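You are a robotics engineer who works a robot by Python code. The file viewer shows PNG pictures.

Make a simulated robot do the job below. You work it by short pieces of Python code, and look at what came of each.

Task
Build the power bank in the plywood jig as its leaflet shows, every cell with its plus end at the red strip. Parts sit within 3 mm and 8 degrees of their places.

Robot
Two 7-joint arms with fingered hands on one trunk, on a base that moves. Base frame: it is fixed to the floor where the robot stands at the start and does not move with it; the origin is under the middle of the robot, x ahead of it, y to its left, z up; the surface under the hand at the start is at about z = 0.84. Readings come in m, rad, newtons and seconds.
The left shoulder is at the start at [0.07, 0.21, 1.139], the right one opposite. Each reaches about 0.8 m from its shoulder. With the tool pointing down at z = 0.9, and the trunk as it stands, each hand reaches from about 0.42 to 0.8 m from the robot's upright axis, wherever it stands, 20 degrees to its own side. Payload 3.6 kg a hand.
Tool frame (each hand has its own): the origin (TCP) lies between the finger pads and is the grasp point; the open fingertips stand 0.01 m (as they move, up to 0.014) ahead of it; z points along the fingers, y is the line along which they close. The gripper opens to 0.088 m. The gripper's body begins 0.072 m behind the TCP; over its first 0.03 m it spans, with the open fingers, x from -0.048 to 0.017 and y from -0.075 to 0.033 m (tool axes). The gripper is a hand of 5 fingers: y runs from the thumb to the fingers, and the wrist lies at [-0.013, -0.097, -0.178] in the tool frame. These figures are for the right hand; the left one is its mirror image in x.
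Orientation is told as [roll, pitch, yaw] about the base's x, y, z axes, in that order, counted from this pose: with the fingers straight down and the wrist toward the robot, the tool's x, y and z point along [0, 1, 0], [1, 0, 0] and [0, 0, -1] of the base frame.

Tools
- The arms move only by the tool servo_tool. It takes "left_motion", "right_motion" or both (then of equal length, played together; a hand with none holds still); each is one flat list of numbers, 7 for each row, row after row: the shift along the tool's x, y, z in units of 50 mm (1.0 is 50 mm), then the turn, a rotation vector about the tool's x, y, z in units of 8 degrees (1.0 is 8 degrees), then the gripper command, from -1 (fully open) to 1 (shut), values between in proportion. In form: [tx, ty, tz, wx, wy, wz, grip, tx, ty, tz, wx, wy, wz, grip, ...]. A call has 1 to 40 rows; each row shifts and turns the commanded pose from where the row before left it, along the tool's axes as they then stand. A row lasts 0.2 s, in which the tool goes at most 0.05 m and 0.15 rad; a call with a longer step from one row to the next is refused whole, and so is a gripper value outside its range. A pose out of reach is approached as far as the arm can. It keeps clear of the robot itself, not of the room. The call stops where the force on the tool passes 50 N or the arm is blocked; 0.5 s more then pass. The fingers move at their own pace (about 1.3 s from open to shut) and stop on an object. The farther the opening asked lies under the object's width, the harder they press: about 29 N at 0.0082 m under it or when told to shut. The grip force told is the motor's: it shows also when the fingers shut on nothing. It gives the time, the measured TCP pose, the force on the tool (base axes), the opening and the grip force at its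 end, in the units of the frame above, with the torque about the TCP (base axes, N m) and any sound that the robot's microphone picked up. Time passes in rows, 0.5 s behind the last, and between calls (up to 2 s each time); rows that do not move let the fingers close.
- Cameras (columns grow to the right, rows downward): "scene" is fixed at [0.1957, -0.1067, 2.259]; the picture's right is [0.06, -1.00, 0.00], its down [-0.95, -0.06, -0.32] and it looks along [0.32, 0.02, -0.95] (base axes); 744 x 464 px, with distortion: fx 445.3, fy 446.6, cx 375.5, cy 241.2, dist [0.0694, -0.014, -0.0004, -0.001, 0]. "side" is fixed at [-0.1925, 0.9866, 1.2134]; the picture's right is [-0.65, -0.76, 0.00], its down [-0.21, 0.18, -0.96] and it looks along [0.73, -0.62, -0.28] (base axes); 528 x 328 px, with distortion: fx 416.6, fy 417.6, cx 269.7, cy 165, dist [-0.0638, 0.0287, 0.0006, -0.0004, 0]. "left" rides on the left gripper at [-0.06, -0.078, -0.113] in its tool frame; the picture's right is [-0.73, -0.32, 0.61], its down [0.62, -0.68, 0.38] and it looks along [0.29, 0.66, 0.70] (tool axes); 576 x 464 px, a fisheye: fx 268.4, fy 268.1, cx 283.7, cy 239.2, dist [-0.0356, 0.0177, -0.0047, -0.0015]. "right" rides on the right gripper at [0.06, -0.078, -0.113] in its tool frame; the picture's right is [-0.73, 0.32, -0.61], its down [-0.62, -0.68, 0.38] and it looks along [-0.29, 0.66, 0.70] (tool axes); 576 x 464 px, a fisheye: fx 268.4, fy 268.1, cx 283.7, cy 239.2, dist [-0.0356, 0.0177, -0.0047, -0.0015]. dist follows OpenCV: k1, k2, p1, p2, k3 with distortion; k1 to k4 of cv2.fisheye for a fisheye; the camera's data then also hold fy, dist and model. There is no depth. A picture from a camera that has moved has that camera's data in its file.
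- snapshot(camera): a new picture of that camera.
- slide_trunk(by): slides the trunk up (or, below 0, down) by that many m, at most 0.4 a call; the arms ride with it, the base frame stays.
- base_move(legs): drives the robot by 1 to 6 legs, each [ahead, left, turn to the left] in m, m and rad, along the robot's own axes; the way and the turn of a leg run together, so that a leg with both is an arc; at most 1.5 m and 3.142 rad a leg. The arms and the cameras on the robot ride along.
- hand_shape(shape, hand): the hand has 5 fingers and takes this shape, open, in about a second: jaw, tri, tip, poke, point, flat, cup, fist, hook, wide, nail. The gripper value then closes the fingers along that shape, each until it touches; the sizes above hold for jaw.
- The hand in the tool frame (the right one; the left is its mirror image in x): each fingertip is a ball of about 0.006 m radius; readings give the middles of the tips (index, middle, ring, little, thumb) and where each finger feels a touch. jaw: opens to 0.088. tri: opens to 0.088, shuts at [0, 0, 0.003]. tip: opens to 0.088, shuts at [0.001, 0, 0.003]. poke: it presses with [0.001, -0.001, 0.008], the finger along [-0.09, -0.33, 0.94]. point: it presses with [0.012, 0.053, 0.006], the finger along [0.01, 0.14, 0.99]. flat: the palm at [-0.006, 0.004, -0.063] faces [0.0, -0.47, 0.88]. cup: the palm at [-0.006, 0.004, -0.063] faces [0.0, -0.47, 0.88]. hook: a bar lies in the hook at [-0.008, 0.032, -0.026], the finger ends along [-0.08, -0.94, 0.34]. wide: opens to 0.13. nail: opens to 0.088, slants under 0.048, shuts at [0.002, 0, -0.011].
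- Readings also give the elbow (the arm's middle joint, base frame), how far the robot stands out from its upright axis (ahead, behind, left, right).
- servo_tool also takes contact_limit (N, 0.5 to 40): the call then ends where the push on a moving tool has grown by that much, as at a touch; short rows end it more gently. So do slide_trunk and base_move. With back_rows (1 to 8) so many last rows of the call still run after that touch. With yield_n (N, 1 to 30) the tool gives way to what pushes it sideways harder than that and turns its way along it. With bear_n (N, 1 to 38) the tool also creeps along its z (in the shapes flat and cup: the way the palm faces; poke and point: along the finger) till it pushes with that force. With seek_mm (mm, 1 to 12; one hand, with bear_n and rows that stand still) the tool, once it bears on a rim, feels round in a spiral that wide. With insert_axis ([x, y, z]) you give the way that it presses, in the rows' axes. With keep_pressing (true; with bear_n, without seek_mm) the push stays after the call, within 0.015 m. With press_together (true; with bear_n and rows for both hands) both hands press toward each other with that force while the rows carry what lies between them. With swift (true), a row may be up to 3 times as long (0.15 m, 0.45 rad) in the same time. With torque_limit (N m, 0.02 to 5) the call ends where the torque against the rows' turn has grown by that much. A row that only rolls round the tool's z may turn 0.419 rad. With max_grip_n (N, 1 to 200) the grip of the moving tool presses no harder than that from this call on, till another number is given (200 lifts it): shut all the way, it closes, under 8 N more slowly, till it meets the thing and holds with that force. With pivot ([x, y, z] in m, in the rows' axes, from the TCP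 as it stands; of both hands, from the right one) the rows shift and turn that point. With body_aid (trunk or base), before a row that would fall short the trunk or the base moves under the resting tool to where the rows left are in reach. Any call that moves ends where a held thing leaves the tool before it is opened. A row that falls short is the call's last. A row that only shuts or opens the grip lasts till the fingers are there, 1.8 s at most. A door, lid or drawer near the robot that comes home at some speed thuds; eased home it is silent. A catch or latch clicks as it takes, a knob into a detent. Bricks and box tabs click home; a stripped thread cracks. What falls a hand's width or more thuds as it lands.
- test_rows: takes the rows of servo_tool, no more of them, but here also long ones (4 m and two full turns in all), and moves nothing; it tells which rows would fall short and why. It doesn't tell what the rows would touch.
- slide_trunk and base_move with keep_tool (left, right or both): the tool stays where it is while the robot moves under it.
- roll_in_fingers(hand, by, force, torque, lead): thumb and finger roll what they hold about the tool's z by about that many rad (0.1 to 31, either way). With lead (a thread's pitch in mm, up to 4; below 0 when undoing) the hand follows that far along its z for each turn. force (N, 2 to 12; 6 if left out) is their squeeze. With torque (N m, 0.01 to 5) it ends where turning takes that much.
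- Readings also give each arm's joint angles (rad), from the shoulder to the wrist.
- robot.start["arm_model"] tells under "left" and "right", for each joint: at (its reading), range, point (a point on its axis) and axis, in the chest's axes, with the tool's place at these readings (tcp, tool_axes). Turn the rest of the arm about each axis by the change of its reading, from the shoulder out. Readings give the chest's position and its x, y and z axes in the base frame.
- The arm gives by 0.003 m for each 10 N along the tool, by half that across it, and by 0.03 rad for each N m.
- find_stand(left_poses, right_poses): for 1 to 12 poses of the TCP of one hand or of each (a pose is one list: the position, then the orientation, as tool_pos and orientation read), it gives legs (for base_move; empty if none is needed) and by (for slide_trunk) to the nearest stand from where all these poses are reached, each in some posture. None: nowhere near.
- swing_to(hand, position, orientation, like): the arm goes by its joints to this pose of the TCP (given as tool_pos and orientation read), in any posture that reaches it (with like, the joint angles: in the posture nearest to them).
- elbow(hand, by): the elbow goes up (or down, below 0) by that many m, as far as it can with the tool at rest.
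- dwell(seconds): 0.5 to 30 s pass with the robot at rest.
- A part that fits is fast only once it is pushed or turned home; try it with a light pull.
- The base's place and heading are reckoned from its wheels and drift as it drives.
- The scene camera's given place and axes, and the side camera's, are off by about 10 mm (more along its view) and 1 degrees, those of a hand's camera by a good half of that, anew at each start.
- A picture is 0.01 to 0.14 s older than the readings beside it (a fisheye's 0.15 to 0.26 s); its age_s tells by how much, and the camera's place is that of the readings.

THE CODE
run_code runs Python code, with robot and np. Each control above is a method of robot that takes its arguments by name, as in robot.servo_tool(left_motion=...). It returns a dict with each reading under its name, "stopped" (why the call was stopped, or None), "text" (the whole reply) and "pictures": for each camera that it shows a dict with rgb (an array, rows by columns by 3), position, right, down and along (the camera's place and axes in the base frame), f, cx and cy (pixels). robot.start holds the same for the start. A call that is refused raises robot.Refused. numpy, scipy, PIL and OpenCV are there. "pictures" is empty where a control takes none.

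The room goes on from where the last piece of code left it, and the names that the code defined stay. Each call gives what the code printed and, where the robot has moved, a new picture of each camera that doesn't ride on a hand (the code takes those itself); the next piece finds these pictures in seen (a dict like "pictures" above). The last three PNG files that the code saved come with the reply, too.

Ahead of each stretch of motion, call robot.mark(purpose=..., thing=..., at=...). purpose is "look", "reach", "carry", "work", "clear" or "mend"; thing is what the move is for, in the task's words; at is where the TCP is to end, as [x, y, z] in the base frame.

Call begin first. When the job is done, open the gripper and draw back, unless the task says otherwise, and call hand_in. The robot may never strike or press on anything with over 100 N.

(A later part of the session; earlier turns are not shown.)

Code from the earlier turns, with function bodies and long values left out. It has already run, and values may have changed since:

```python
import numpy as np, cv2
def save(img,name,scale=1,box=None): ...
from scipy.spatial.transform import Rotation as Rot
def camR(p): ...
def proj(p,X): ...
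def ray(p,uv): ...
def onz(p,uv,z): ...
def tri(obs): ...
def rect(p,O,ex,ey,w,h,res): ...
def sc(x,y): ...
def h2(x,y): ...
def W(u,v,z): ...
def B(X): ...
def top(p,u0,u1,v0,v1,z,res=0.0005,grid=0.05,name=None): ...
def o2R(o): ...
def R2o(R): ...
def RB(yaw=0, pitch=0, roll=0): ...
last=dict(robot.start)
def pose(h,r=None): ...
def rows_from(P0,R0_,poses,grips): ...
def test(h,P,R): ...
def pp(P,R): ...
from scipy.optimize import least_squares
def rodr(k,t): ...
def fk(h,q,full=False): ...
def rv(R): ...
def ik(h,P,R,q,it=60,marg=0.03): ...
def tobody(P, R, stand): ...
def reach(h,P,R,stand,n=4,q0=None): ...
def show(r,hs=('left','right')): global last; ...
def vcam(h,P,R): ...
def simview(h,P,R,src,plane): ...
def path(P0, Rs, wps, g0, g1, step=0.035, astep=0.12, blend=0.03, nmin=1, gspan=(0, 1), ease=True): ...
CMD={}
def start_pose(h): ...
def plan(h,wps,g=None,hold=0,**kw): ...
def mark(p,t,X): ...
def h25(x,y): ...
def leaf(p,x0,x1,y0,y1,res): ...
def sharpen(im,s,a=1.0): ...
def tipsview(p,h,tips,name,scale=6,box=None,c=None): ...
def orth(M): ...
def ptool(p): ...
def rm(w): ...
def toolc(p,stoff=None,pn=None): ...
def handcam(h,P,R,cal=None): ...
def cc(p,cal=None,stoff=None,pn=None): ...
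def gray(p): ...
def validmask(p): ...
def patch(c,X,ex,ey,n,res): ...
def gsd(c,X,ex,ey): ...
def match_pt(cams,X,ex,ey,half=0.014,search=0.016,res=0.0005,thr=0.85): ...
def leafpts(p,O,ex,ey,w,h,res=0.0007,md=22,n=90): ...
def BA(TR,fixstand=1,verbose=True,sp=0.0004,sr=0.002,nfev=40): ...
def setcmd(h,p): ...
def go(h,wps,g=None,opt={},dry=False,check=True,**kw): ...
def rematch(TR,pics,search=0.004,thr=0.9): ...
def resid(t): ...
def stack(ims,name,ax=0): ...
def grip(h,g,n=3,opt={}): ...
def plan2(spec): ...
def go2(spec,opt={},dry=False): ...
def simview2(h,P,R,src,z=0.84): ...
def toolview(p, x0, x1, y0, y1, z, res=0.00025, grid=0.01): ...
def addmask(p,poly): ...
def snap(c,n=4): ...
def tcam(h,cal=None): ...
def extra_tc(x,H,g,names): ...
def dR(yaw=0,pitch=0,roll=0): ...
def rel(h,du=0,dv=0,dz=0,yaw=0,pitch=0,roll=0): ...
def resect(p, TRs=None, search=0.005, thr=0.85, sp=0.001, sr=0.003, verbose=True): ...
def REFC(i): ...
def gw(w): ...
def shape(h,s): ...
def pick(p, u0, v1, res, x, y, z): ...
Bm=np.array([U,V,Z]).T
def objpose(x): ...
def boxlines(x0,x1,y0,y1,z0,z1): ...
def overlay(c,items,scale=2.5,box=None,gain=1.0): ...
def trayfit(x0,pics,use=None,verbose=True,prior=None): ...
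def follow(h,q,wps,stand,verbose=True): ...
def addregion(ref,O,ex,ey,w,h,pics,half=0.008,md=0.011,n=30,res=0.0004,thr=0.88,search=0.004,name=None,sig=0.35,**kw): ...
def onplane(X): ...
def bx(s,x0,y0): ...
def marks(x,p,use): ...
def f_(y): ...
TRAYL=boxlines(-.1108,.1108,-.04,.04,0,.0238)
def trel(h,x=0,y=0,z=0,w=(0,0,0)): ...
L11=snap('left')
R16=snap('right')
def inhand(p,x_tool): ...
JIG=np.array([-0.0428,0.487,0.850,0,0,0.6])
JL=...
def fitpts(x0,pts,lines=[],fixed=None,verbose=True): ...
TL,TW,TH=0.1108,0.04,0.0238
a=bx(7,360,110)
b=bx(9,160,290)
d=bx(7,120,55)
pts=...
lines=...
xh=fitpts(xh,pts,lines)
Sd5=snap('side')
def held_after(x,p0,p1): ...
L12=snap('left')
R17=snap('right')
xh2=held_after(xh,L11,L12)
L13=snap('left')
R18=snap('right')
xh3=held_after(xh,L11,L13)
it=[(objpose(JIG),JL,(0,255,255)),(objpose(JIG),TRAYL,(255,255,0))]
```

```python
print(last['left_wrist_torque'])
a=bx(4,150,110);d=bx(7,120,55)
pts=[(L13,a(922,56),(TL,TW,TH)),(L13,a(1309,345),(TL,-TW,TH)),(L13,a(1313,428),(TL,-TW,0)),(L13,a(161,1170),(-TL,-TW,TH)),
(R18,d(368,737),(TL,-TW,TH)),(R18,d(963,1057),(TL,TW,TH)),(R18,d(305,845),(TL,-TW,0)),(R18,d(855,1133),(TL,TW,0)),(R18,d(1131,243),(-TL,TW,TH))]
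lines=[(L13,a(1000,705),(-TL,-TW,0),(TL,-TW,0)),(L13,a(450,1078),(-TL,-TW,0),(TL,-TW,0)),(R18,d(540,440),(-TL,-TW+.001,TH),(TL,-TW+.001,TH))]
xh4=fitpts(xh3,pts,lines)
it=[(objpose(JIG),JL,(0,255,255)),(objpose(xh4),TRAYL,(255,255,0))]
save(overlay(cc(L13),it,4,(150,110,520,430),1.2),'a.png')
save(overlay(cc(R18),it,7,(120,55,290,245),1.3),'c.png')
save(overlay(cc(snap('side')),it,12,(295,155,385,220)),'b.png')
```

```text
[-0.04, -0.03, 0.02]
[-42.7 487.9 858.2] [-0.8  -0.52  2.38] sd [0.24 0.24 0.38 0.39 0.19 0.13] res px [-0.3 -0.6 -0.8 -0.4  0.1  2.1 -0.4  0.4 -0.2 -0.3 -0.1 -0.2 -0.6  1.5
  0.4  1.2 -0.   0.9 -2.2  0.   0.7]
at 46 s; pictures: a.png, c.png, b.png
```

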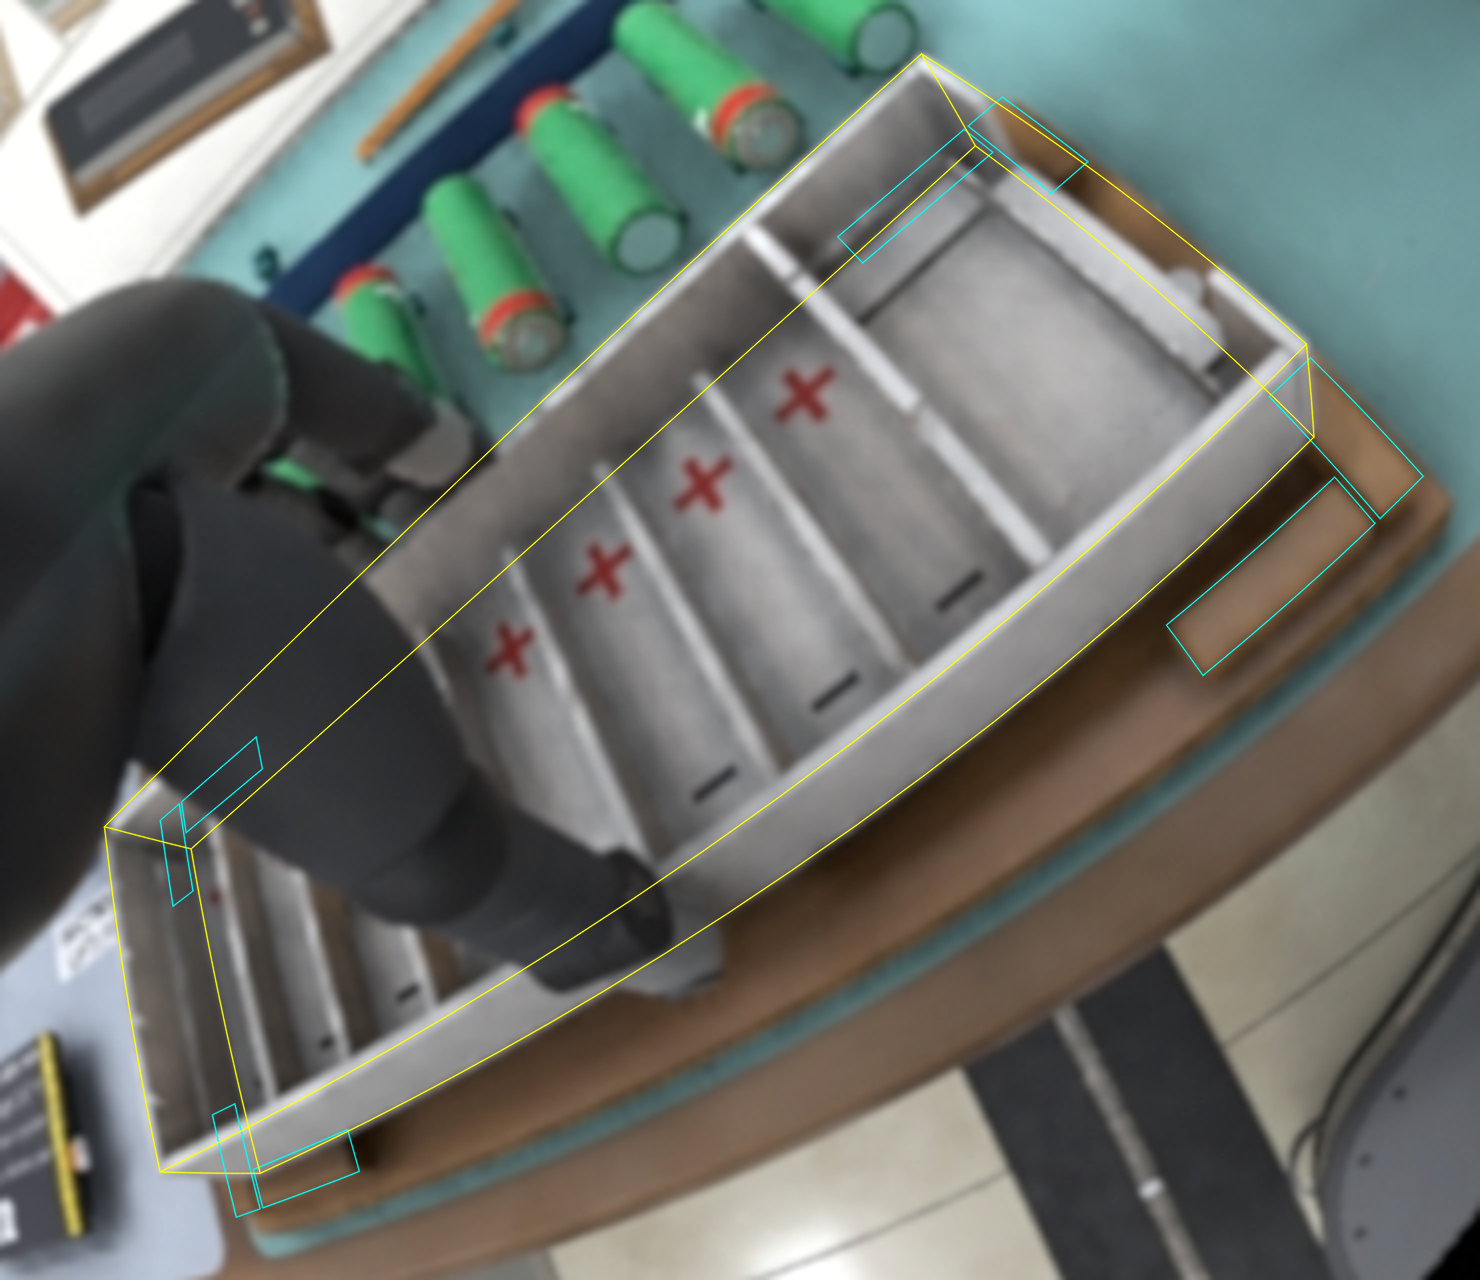

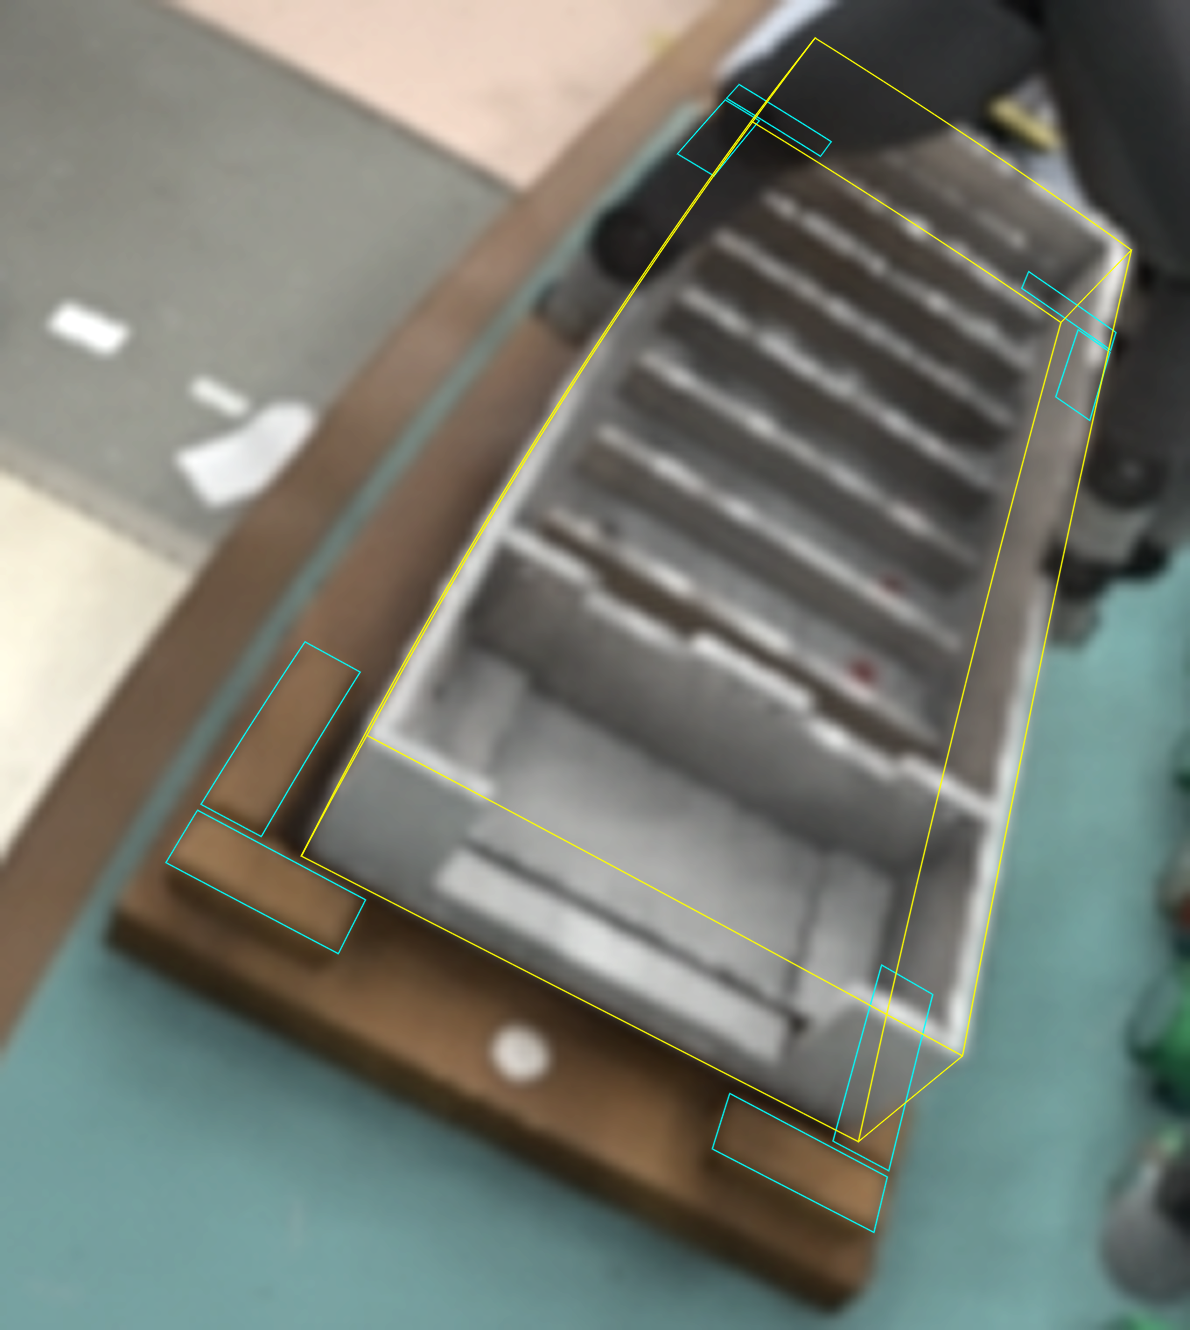

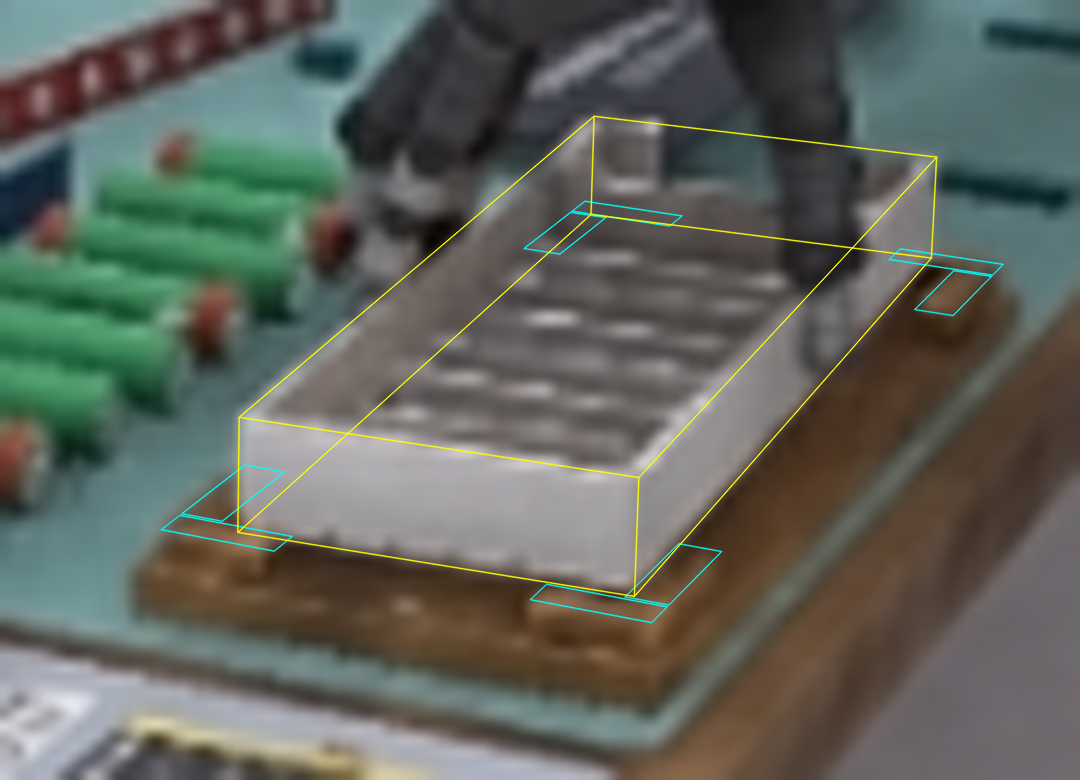

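```python
CMD['left']=toolc(L13)
r=go('left',[rel('left',0,0,0.0025),rel('left',0.0,-0.0008,0.0025,yaw=-1.75,roll=0.3,pitch=-0.4)],step=0.002,astep=0.012,blend=0.0003,ease=False)
L14=snap('left');R19=snap('right');L14['mask']=L11['mask'];R19['mask']=R16['mask']
resect(L14);resect(R19)
xh5=held_after(xh4,L13,L14);print(np.round(xh5[:3]*1000,1),np.round(xh5[3:],2))
xq=JIG.copy();xq[2]=xh5[2]
it=[(objpose(JIG),JL,(0,255,255)),(objpose(xq),TRAYL,(255,255,0))]
save(overlay(cc(L14),it,4,(150,110,520,430),1.2),'a.png')
save(overlay(cc(R19),it,7,(120,55,290,245),1.3),'c.png')
```

```text
left uvz [-38.1 487.1 877.3] rpy [ 1.  -0.2 -0.3] F [-0.4  1.2 -1.1] w 0.0756 gf 15.8 q [1.639, 0.922, -1.929, 2.342, 0.728, -1.101, 1.321]
{'time_s': 47.1, "left joints allow a turn about the tool's z of": [3.665, -2.094], 'stops so far': '1, the hardest at 60 N'} {'left_touch': [[-0.0048, 0.0396, -0.005], [0.0088, 0.0395, 0.0029], [0.0232, 0.0395, 0.0014], None, [0.0002, -0.04, -0.0046]]}
  err mm [ 1.8  0.3 -1.8] deg [-0.31  0.06 -0.11]
left 48 n 82 med 0.15 corr [-0.2  0.5  0.7] [-0.    0.12  0.31] sd [0.3 0.4 0.4] tool [-39.3 486.6 878.7] [ 1.16 -0.18 -0.06]
right 49 n 36 med 0.08 corr [ 0.9 -0.1  0. ] [-0.02 -0.06  0.02] sd [0.3 0.2 0.6] tool [153.4 533.3 920.8] [-0.26 -0.21 74.45]
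[-42.2 487.  860.3] [-0.75 -0.04  0.75]
at 47 s; pictures: scene, side, a.png, c.png
```

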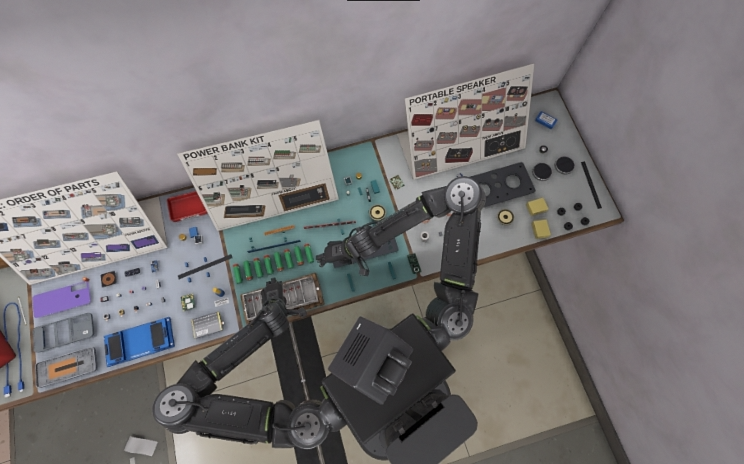

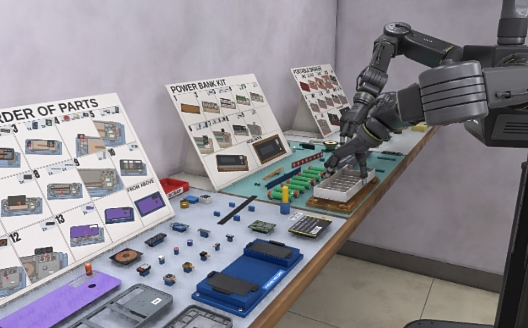

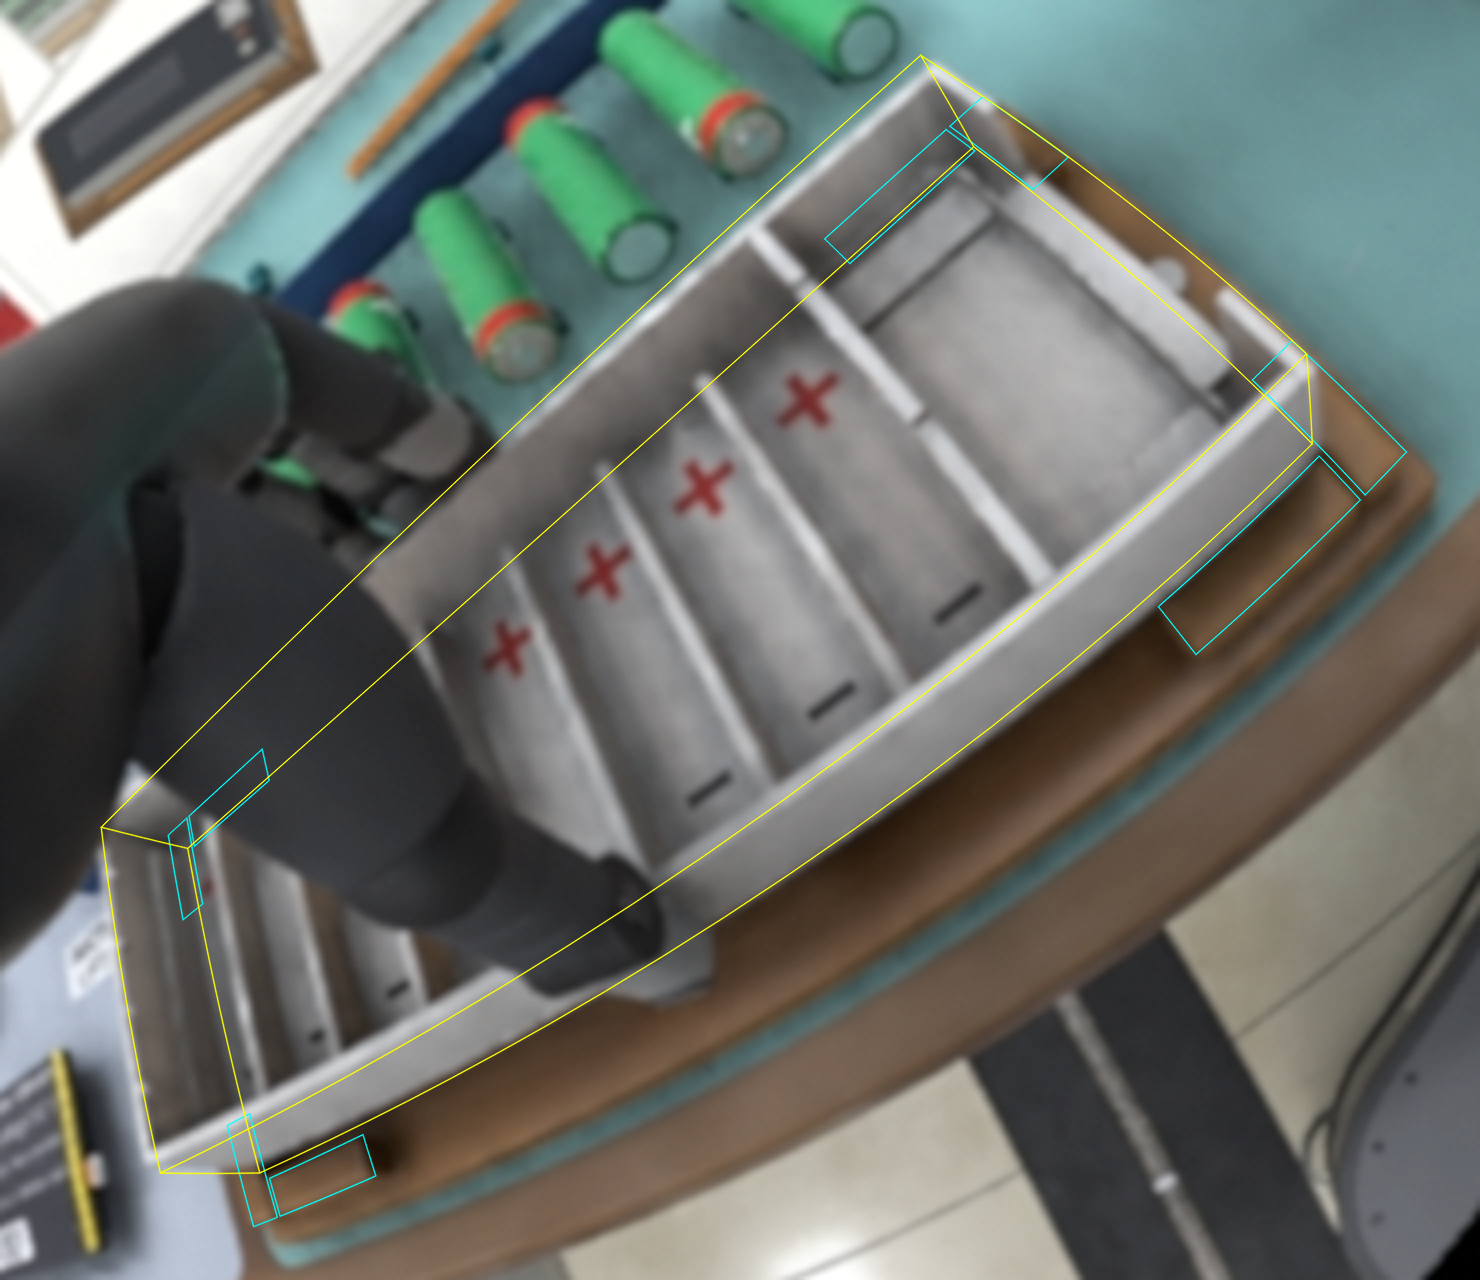

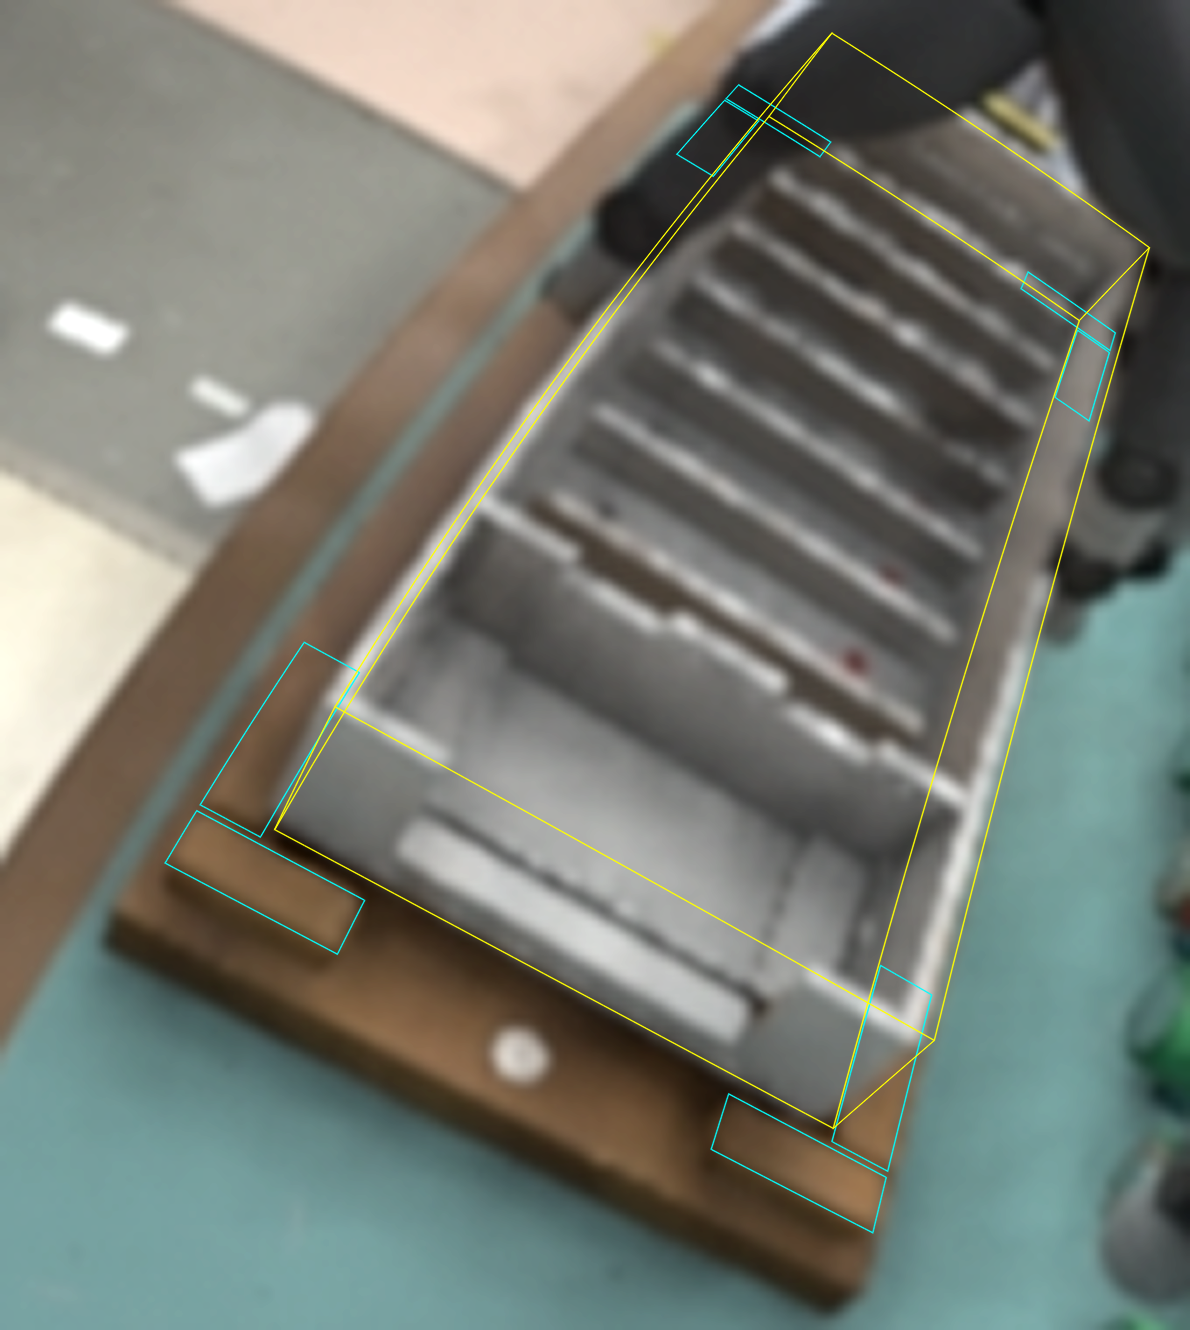

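```python
xh5=held_after(xh,L11,L14);print(np.round(xh5[:3]*1000,1),np.round(xh5[3:],2))
pts=[(L14,a(933,62),(TL,TW,TH)),(L14,a(1317,365),(TL,-TW,TH)),(L14,a(1320,448),(TL,-TW,0)),(L14,a(147,1163),(-TL,-TW,TH)),
(R19,d(328,695),(TL,-TW,TH)),(R19,d(918,1035),(TL,TW,TH)),(R19,d(268,815),(TL,-TW,0)),(R19,d(815,1122),(TL,TW,0))]
lines=[(L14,a(1000,725),(-TL,-TW,0),(TL,-TW,0)),(L14,a(450,1062),(-TL,-TW,0),(TL,-TW,0)),(R19,d(540,405),(-TL,-TW+.001,TH),(TL,-TW+.001,TH)),(R19,d(1000,715),(-TL,TW-.001,TH),(TL,TW-.001,TH))]
xh6=fitpts(xh5,pts,lines)
CMD['left']=toolc(L14)
dyaw=0.6-(xh5[5]+xh6[5])/2;dd=JIG[:2]-(xh5[:2]+xh6[:2])/2;print(dyaw,dd)
r=go('left',[rel('left',dd[0],dd[1],0,yaw=dyaw)],nmin=2)
L15=snap('left');R20=snap('right');L15['mask']=L11['mask'];R20['mask']=R16['mask']
resect(L15);resect(R20)
xh7=held_after(xh,L11,L15);print(np.round(xh7[:3]*1000,1),np.round(xh7[3:],2))
xq=JIG.copy();xq[2]=xh7[2]
it=[(objpose(JIG),JL,(0,255,255)),(objpose(xq),TRAYL,(255,255,0))]
save(overlay(cc(L15),it,4,(150,110,520,430),1.2),'a.png')
save(overlay(cc(R20),it,7,(120,55,290,245),1.3),'c.png')
```

```text
[-42.8 487.  860.9] [-0.15  0.35 -0.23]
[-42.7 486.9 861.2] [-0.6   0.45 -0.44] sd [0.26 0.24 0.42 0.46 0.16 0.13] res px [-0.2 -1.3 -0.7 -0.3 -0.3  1.9 -0.1 -0.1 -0.7 -0.3 -0.1  0.7 -0.8 -0.
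  0.1  0.6 -0.2 -1.6 -0.3  0.7]
0.9363637782319519 [-5.19636594e-05  4.39882132e-05]
left uvz [-38.6 487.2 877.5] rpy [ 1.  -0.2  0.2] F [ 0.   0.1 -0.4] w 0.0756 gf 16.1 q [1.639, 0.923, -1.927, 2.342, 0.73, -1.105, 1.325]
{'time_s': 47.7, "left joints allow a turn about the tool's z of": [3.665, -2.094], 'stops so far': '1, the hardest at 60 N'} {'left_touch': [[-0.006, 0.0405, -0.0044], [0.0088, 0.0399, 0.0037], [0.0228, 0.0396, 0.0009], None, [0.0002, -0.0401, -0.0052]]}
  err mm [ 0.8  0.5 -1.2] deg [ 0.05 -0.13 -0.7 ]
left 50 n 85 med 0.16 corr [1.  0.3 1.9] [-0.    0.19 -0.39] sd [0.2 0.4 0.4] tool [-39.3 486.6 878.7] [ 1.08 -0.16 -0.42]
right 51 n 36 med 0.07 corr [ 0.8 -0.   0.1] [-0.01 -0.06  0.02] sd [0.3 0.2 0.6] tool [153.3 533.3 920.7] [-0.27 -0.21 74.45]
[-42.7 487.  861. ] [-0.18  0.27 -0.59]
at 48 s; pictures: scene, side, a.png, c.png
```

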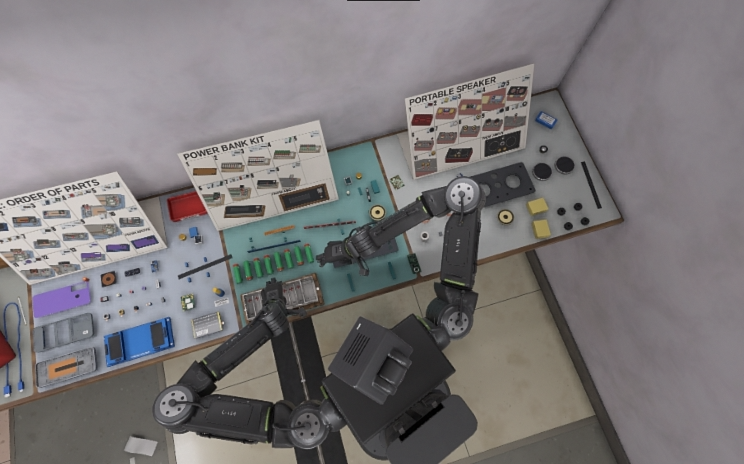

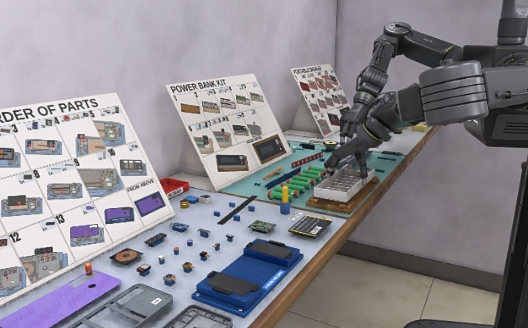

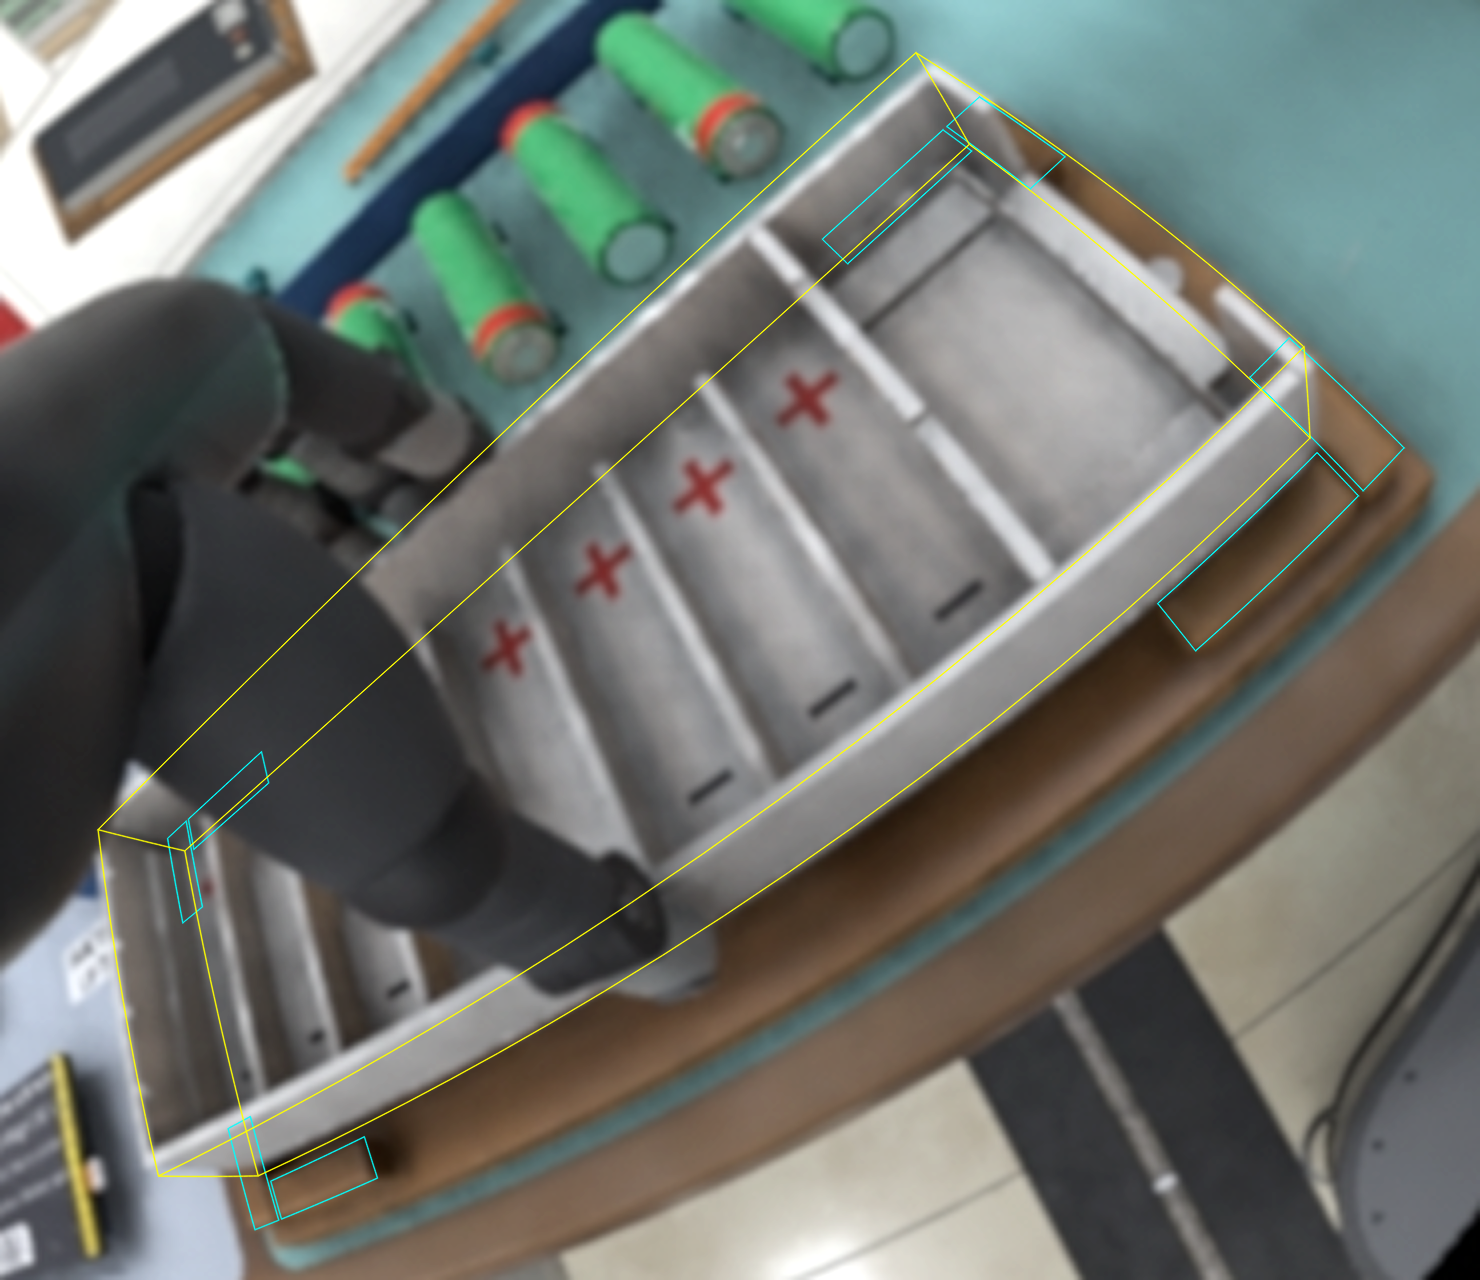

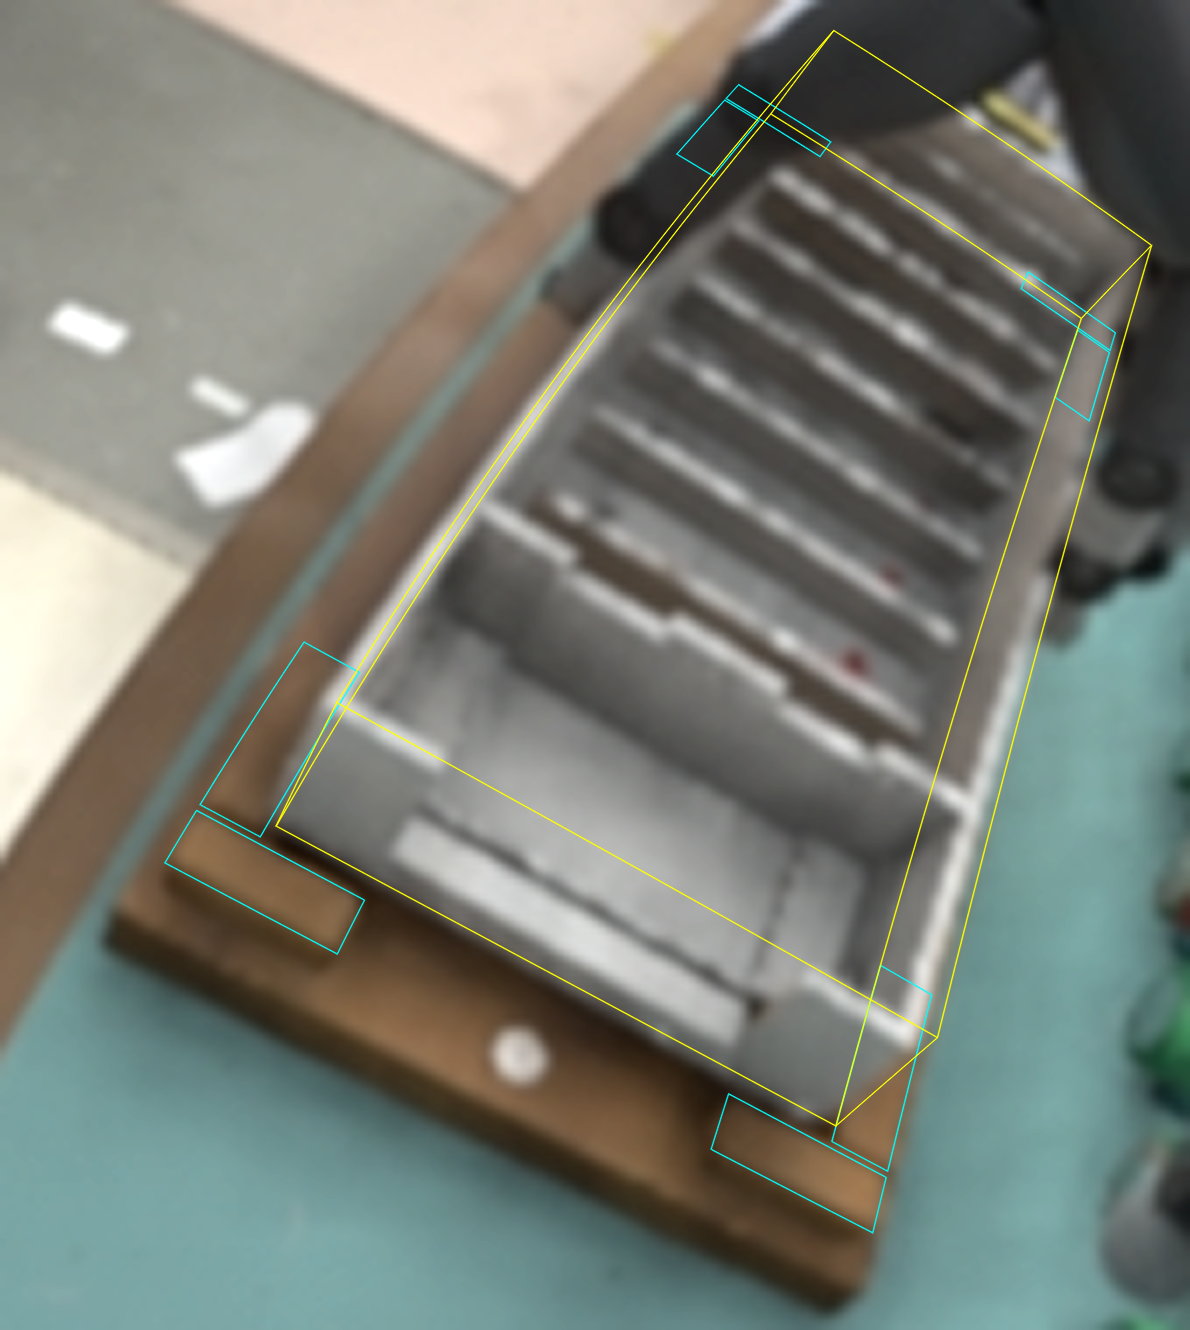

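```python
CMD['left']=toolc(L15)
r=go('left',[rel('left',0,0,-0.0005,yaw=1.0)],nmin=2)
L16=snap('left');R21=snap('right');L16['mask']=L11['mask'];R21['mask']=R16['mask']
resect(L16);resect(R21)
xh7=held_after(xh,L11,L16);print(np.round(xh7[:3]*1000,1),np.round(xh7[3:],2))
xq=JIG.copy();xq[2]=xh7[2]
it=[(objpose(JIG),JL,(0,255,255)),(objpose(xq),TRAYL,(255,255,0))]
save(overlay(cc(L16),it,4,(150,110,520,430),1.2),'a.png')
save(overlay(cc(R21),it,7,(120,55,290,245),1.3),'c.png')
```

```text
left uvz [-38.8 487.9 876.7] rpy [ 0.9 -0.2  1.4] F [-0.7  0.5 -0.3] w 0.0756 gf 15.8 q [1.632, 0.916, -1.923, 2.342, 0.721, -1.122, 1.351]
{'time_s': 48.5, "left joints allow a turn about the tool's z of": [3.665, -2.094], 'stops so far': '1, the hardest at 60 N'} {'left_touch': [[-0.0056, 0.0404, -0.0047], [0.0089, 0.0398, 0.0035], [0.0231, 0.04, 0.0013], None, [-0.0007, -0.0404, -0.0052]]}
  err mm [ 0.5  1.2 -1.5] deg [ 0.08 -0.22  0.79]
left 52 n 80 med 0.14 corr [-0.3 -0.6  2.4] [ 0.16  0.02 -0.06] sd [0.3 0.4 0.4] tool [-39.7 486.  878.5] [ 0.94 -0.19  0.99]
right 53 n 36 med 0.08 corr [ 0.8 -0.1  0.1] [-0.01 -0.05  0.02] sd [0.3 0.2 0.6] tool [153.3 533.2 920.7] [-0.27 -0.22 74.46]
[-43.1 486.3 860.7] [-0.14  0.13  0.82]
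at 49 s; pictures: scene, side, a.png, c.png
```

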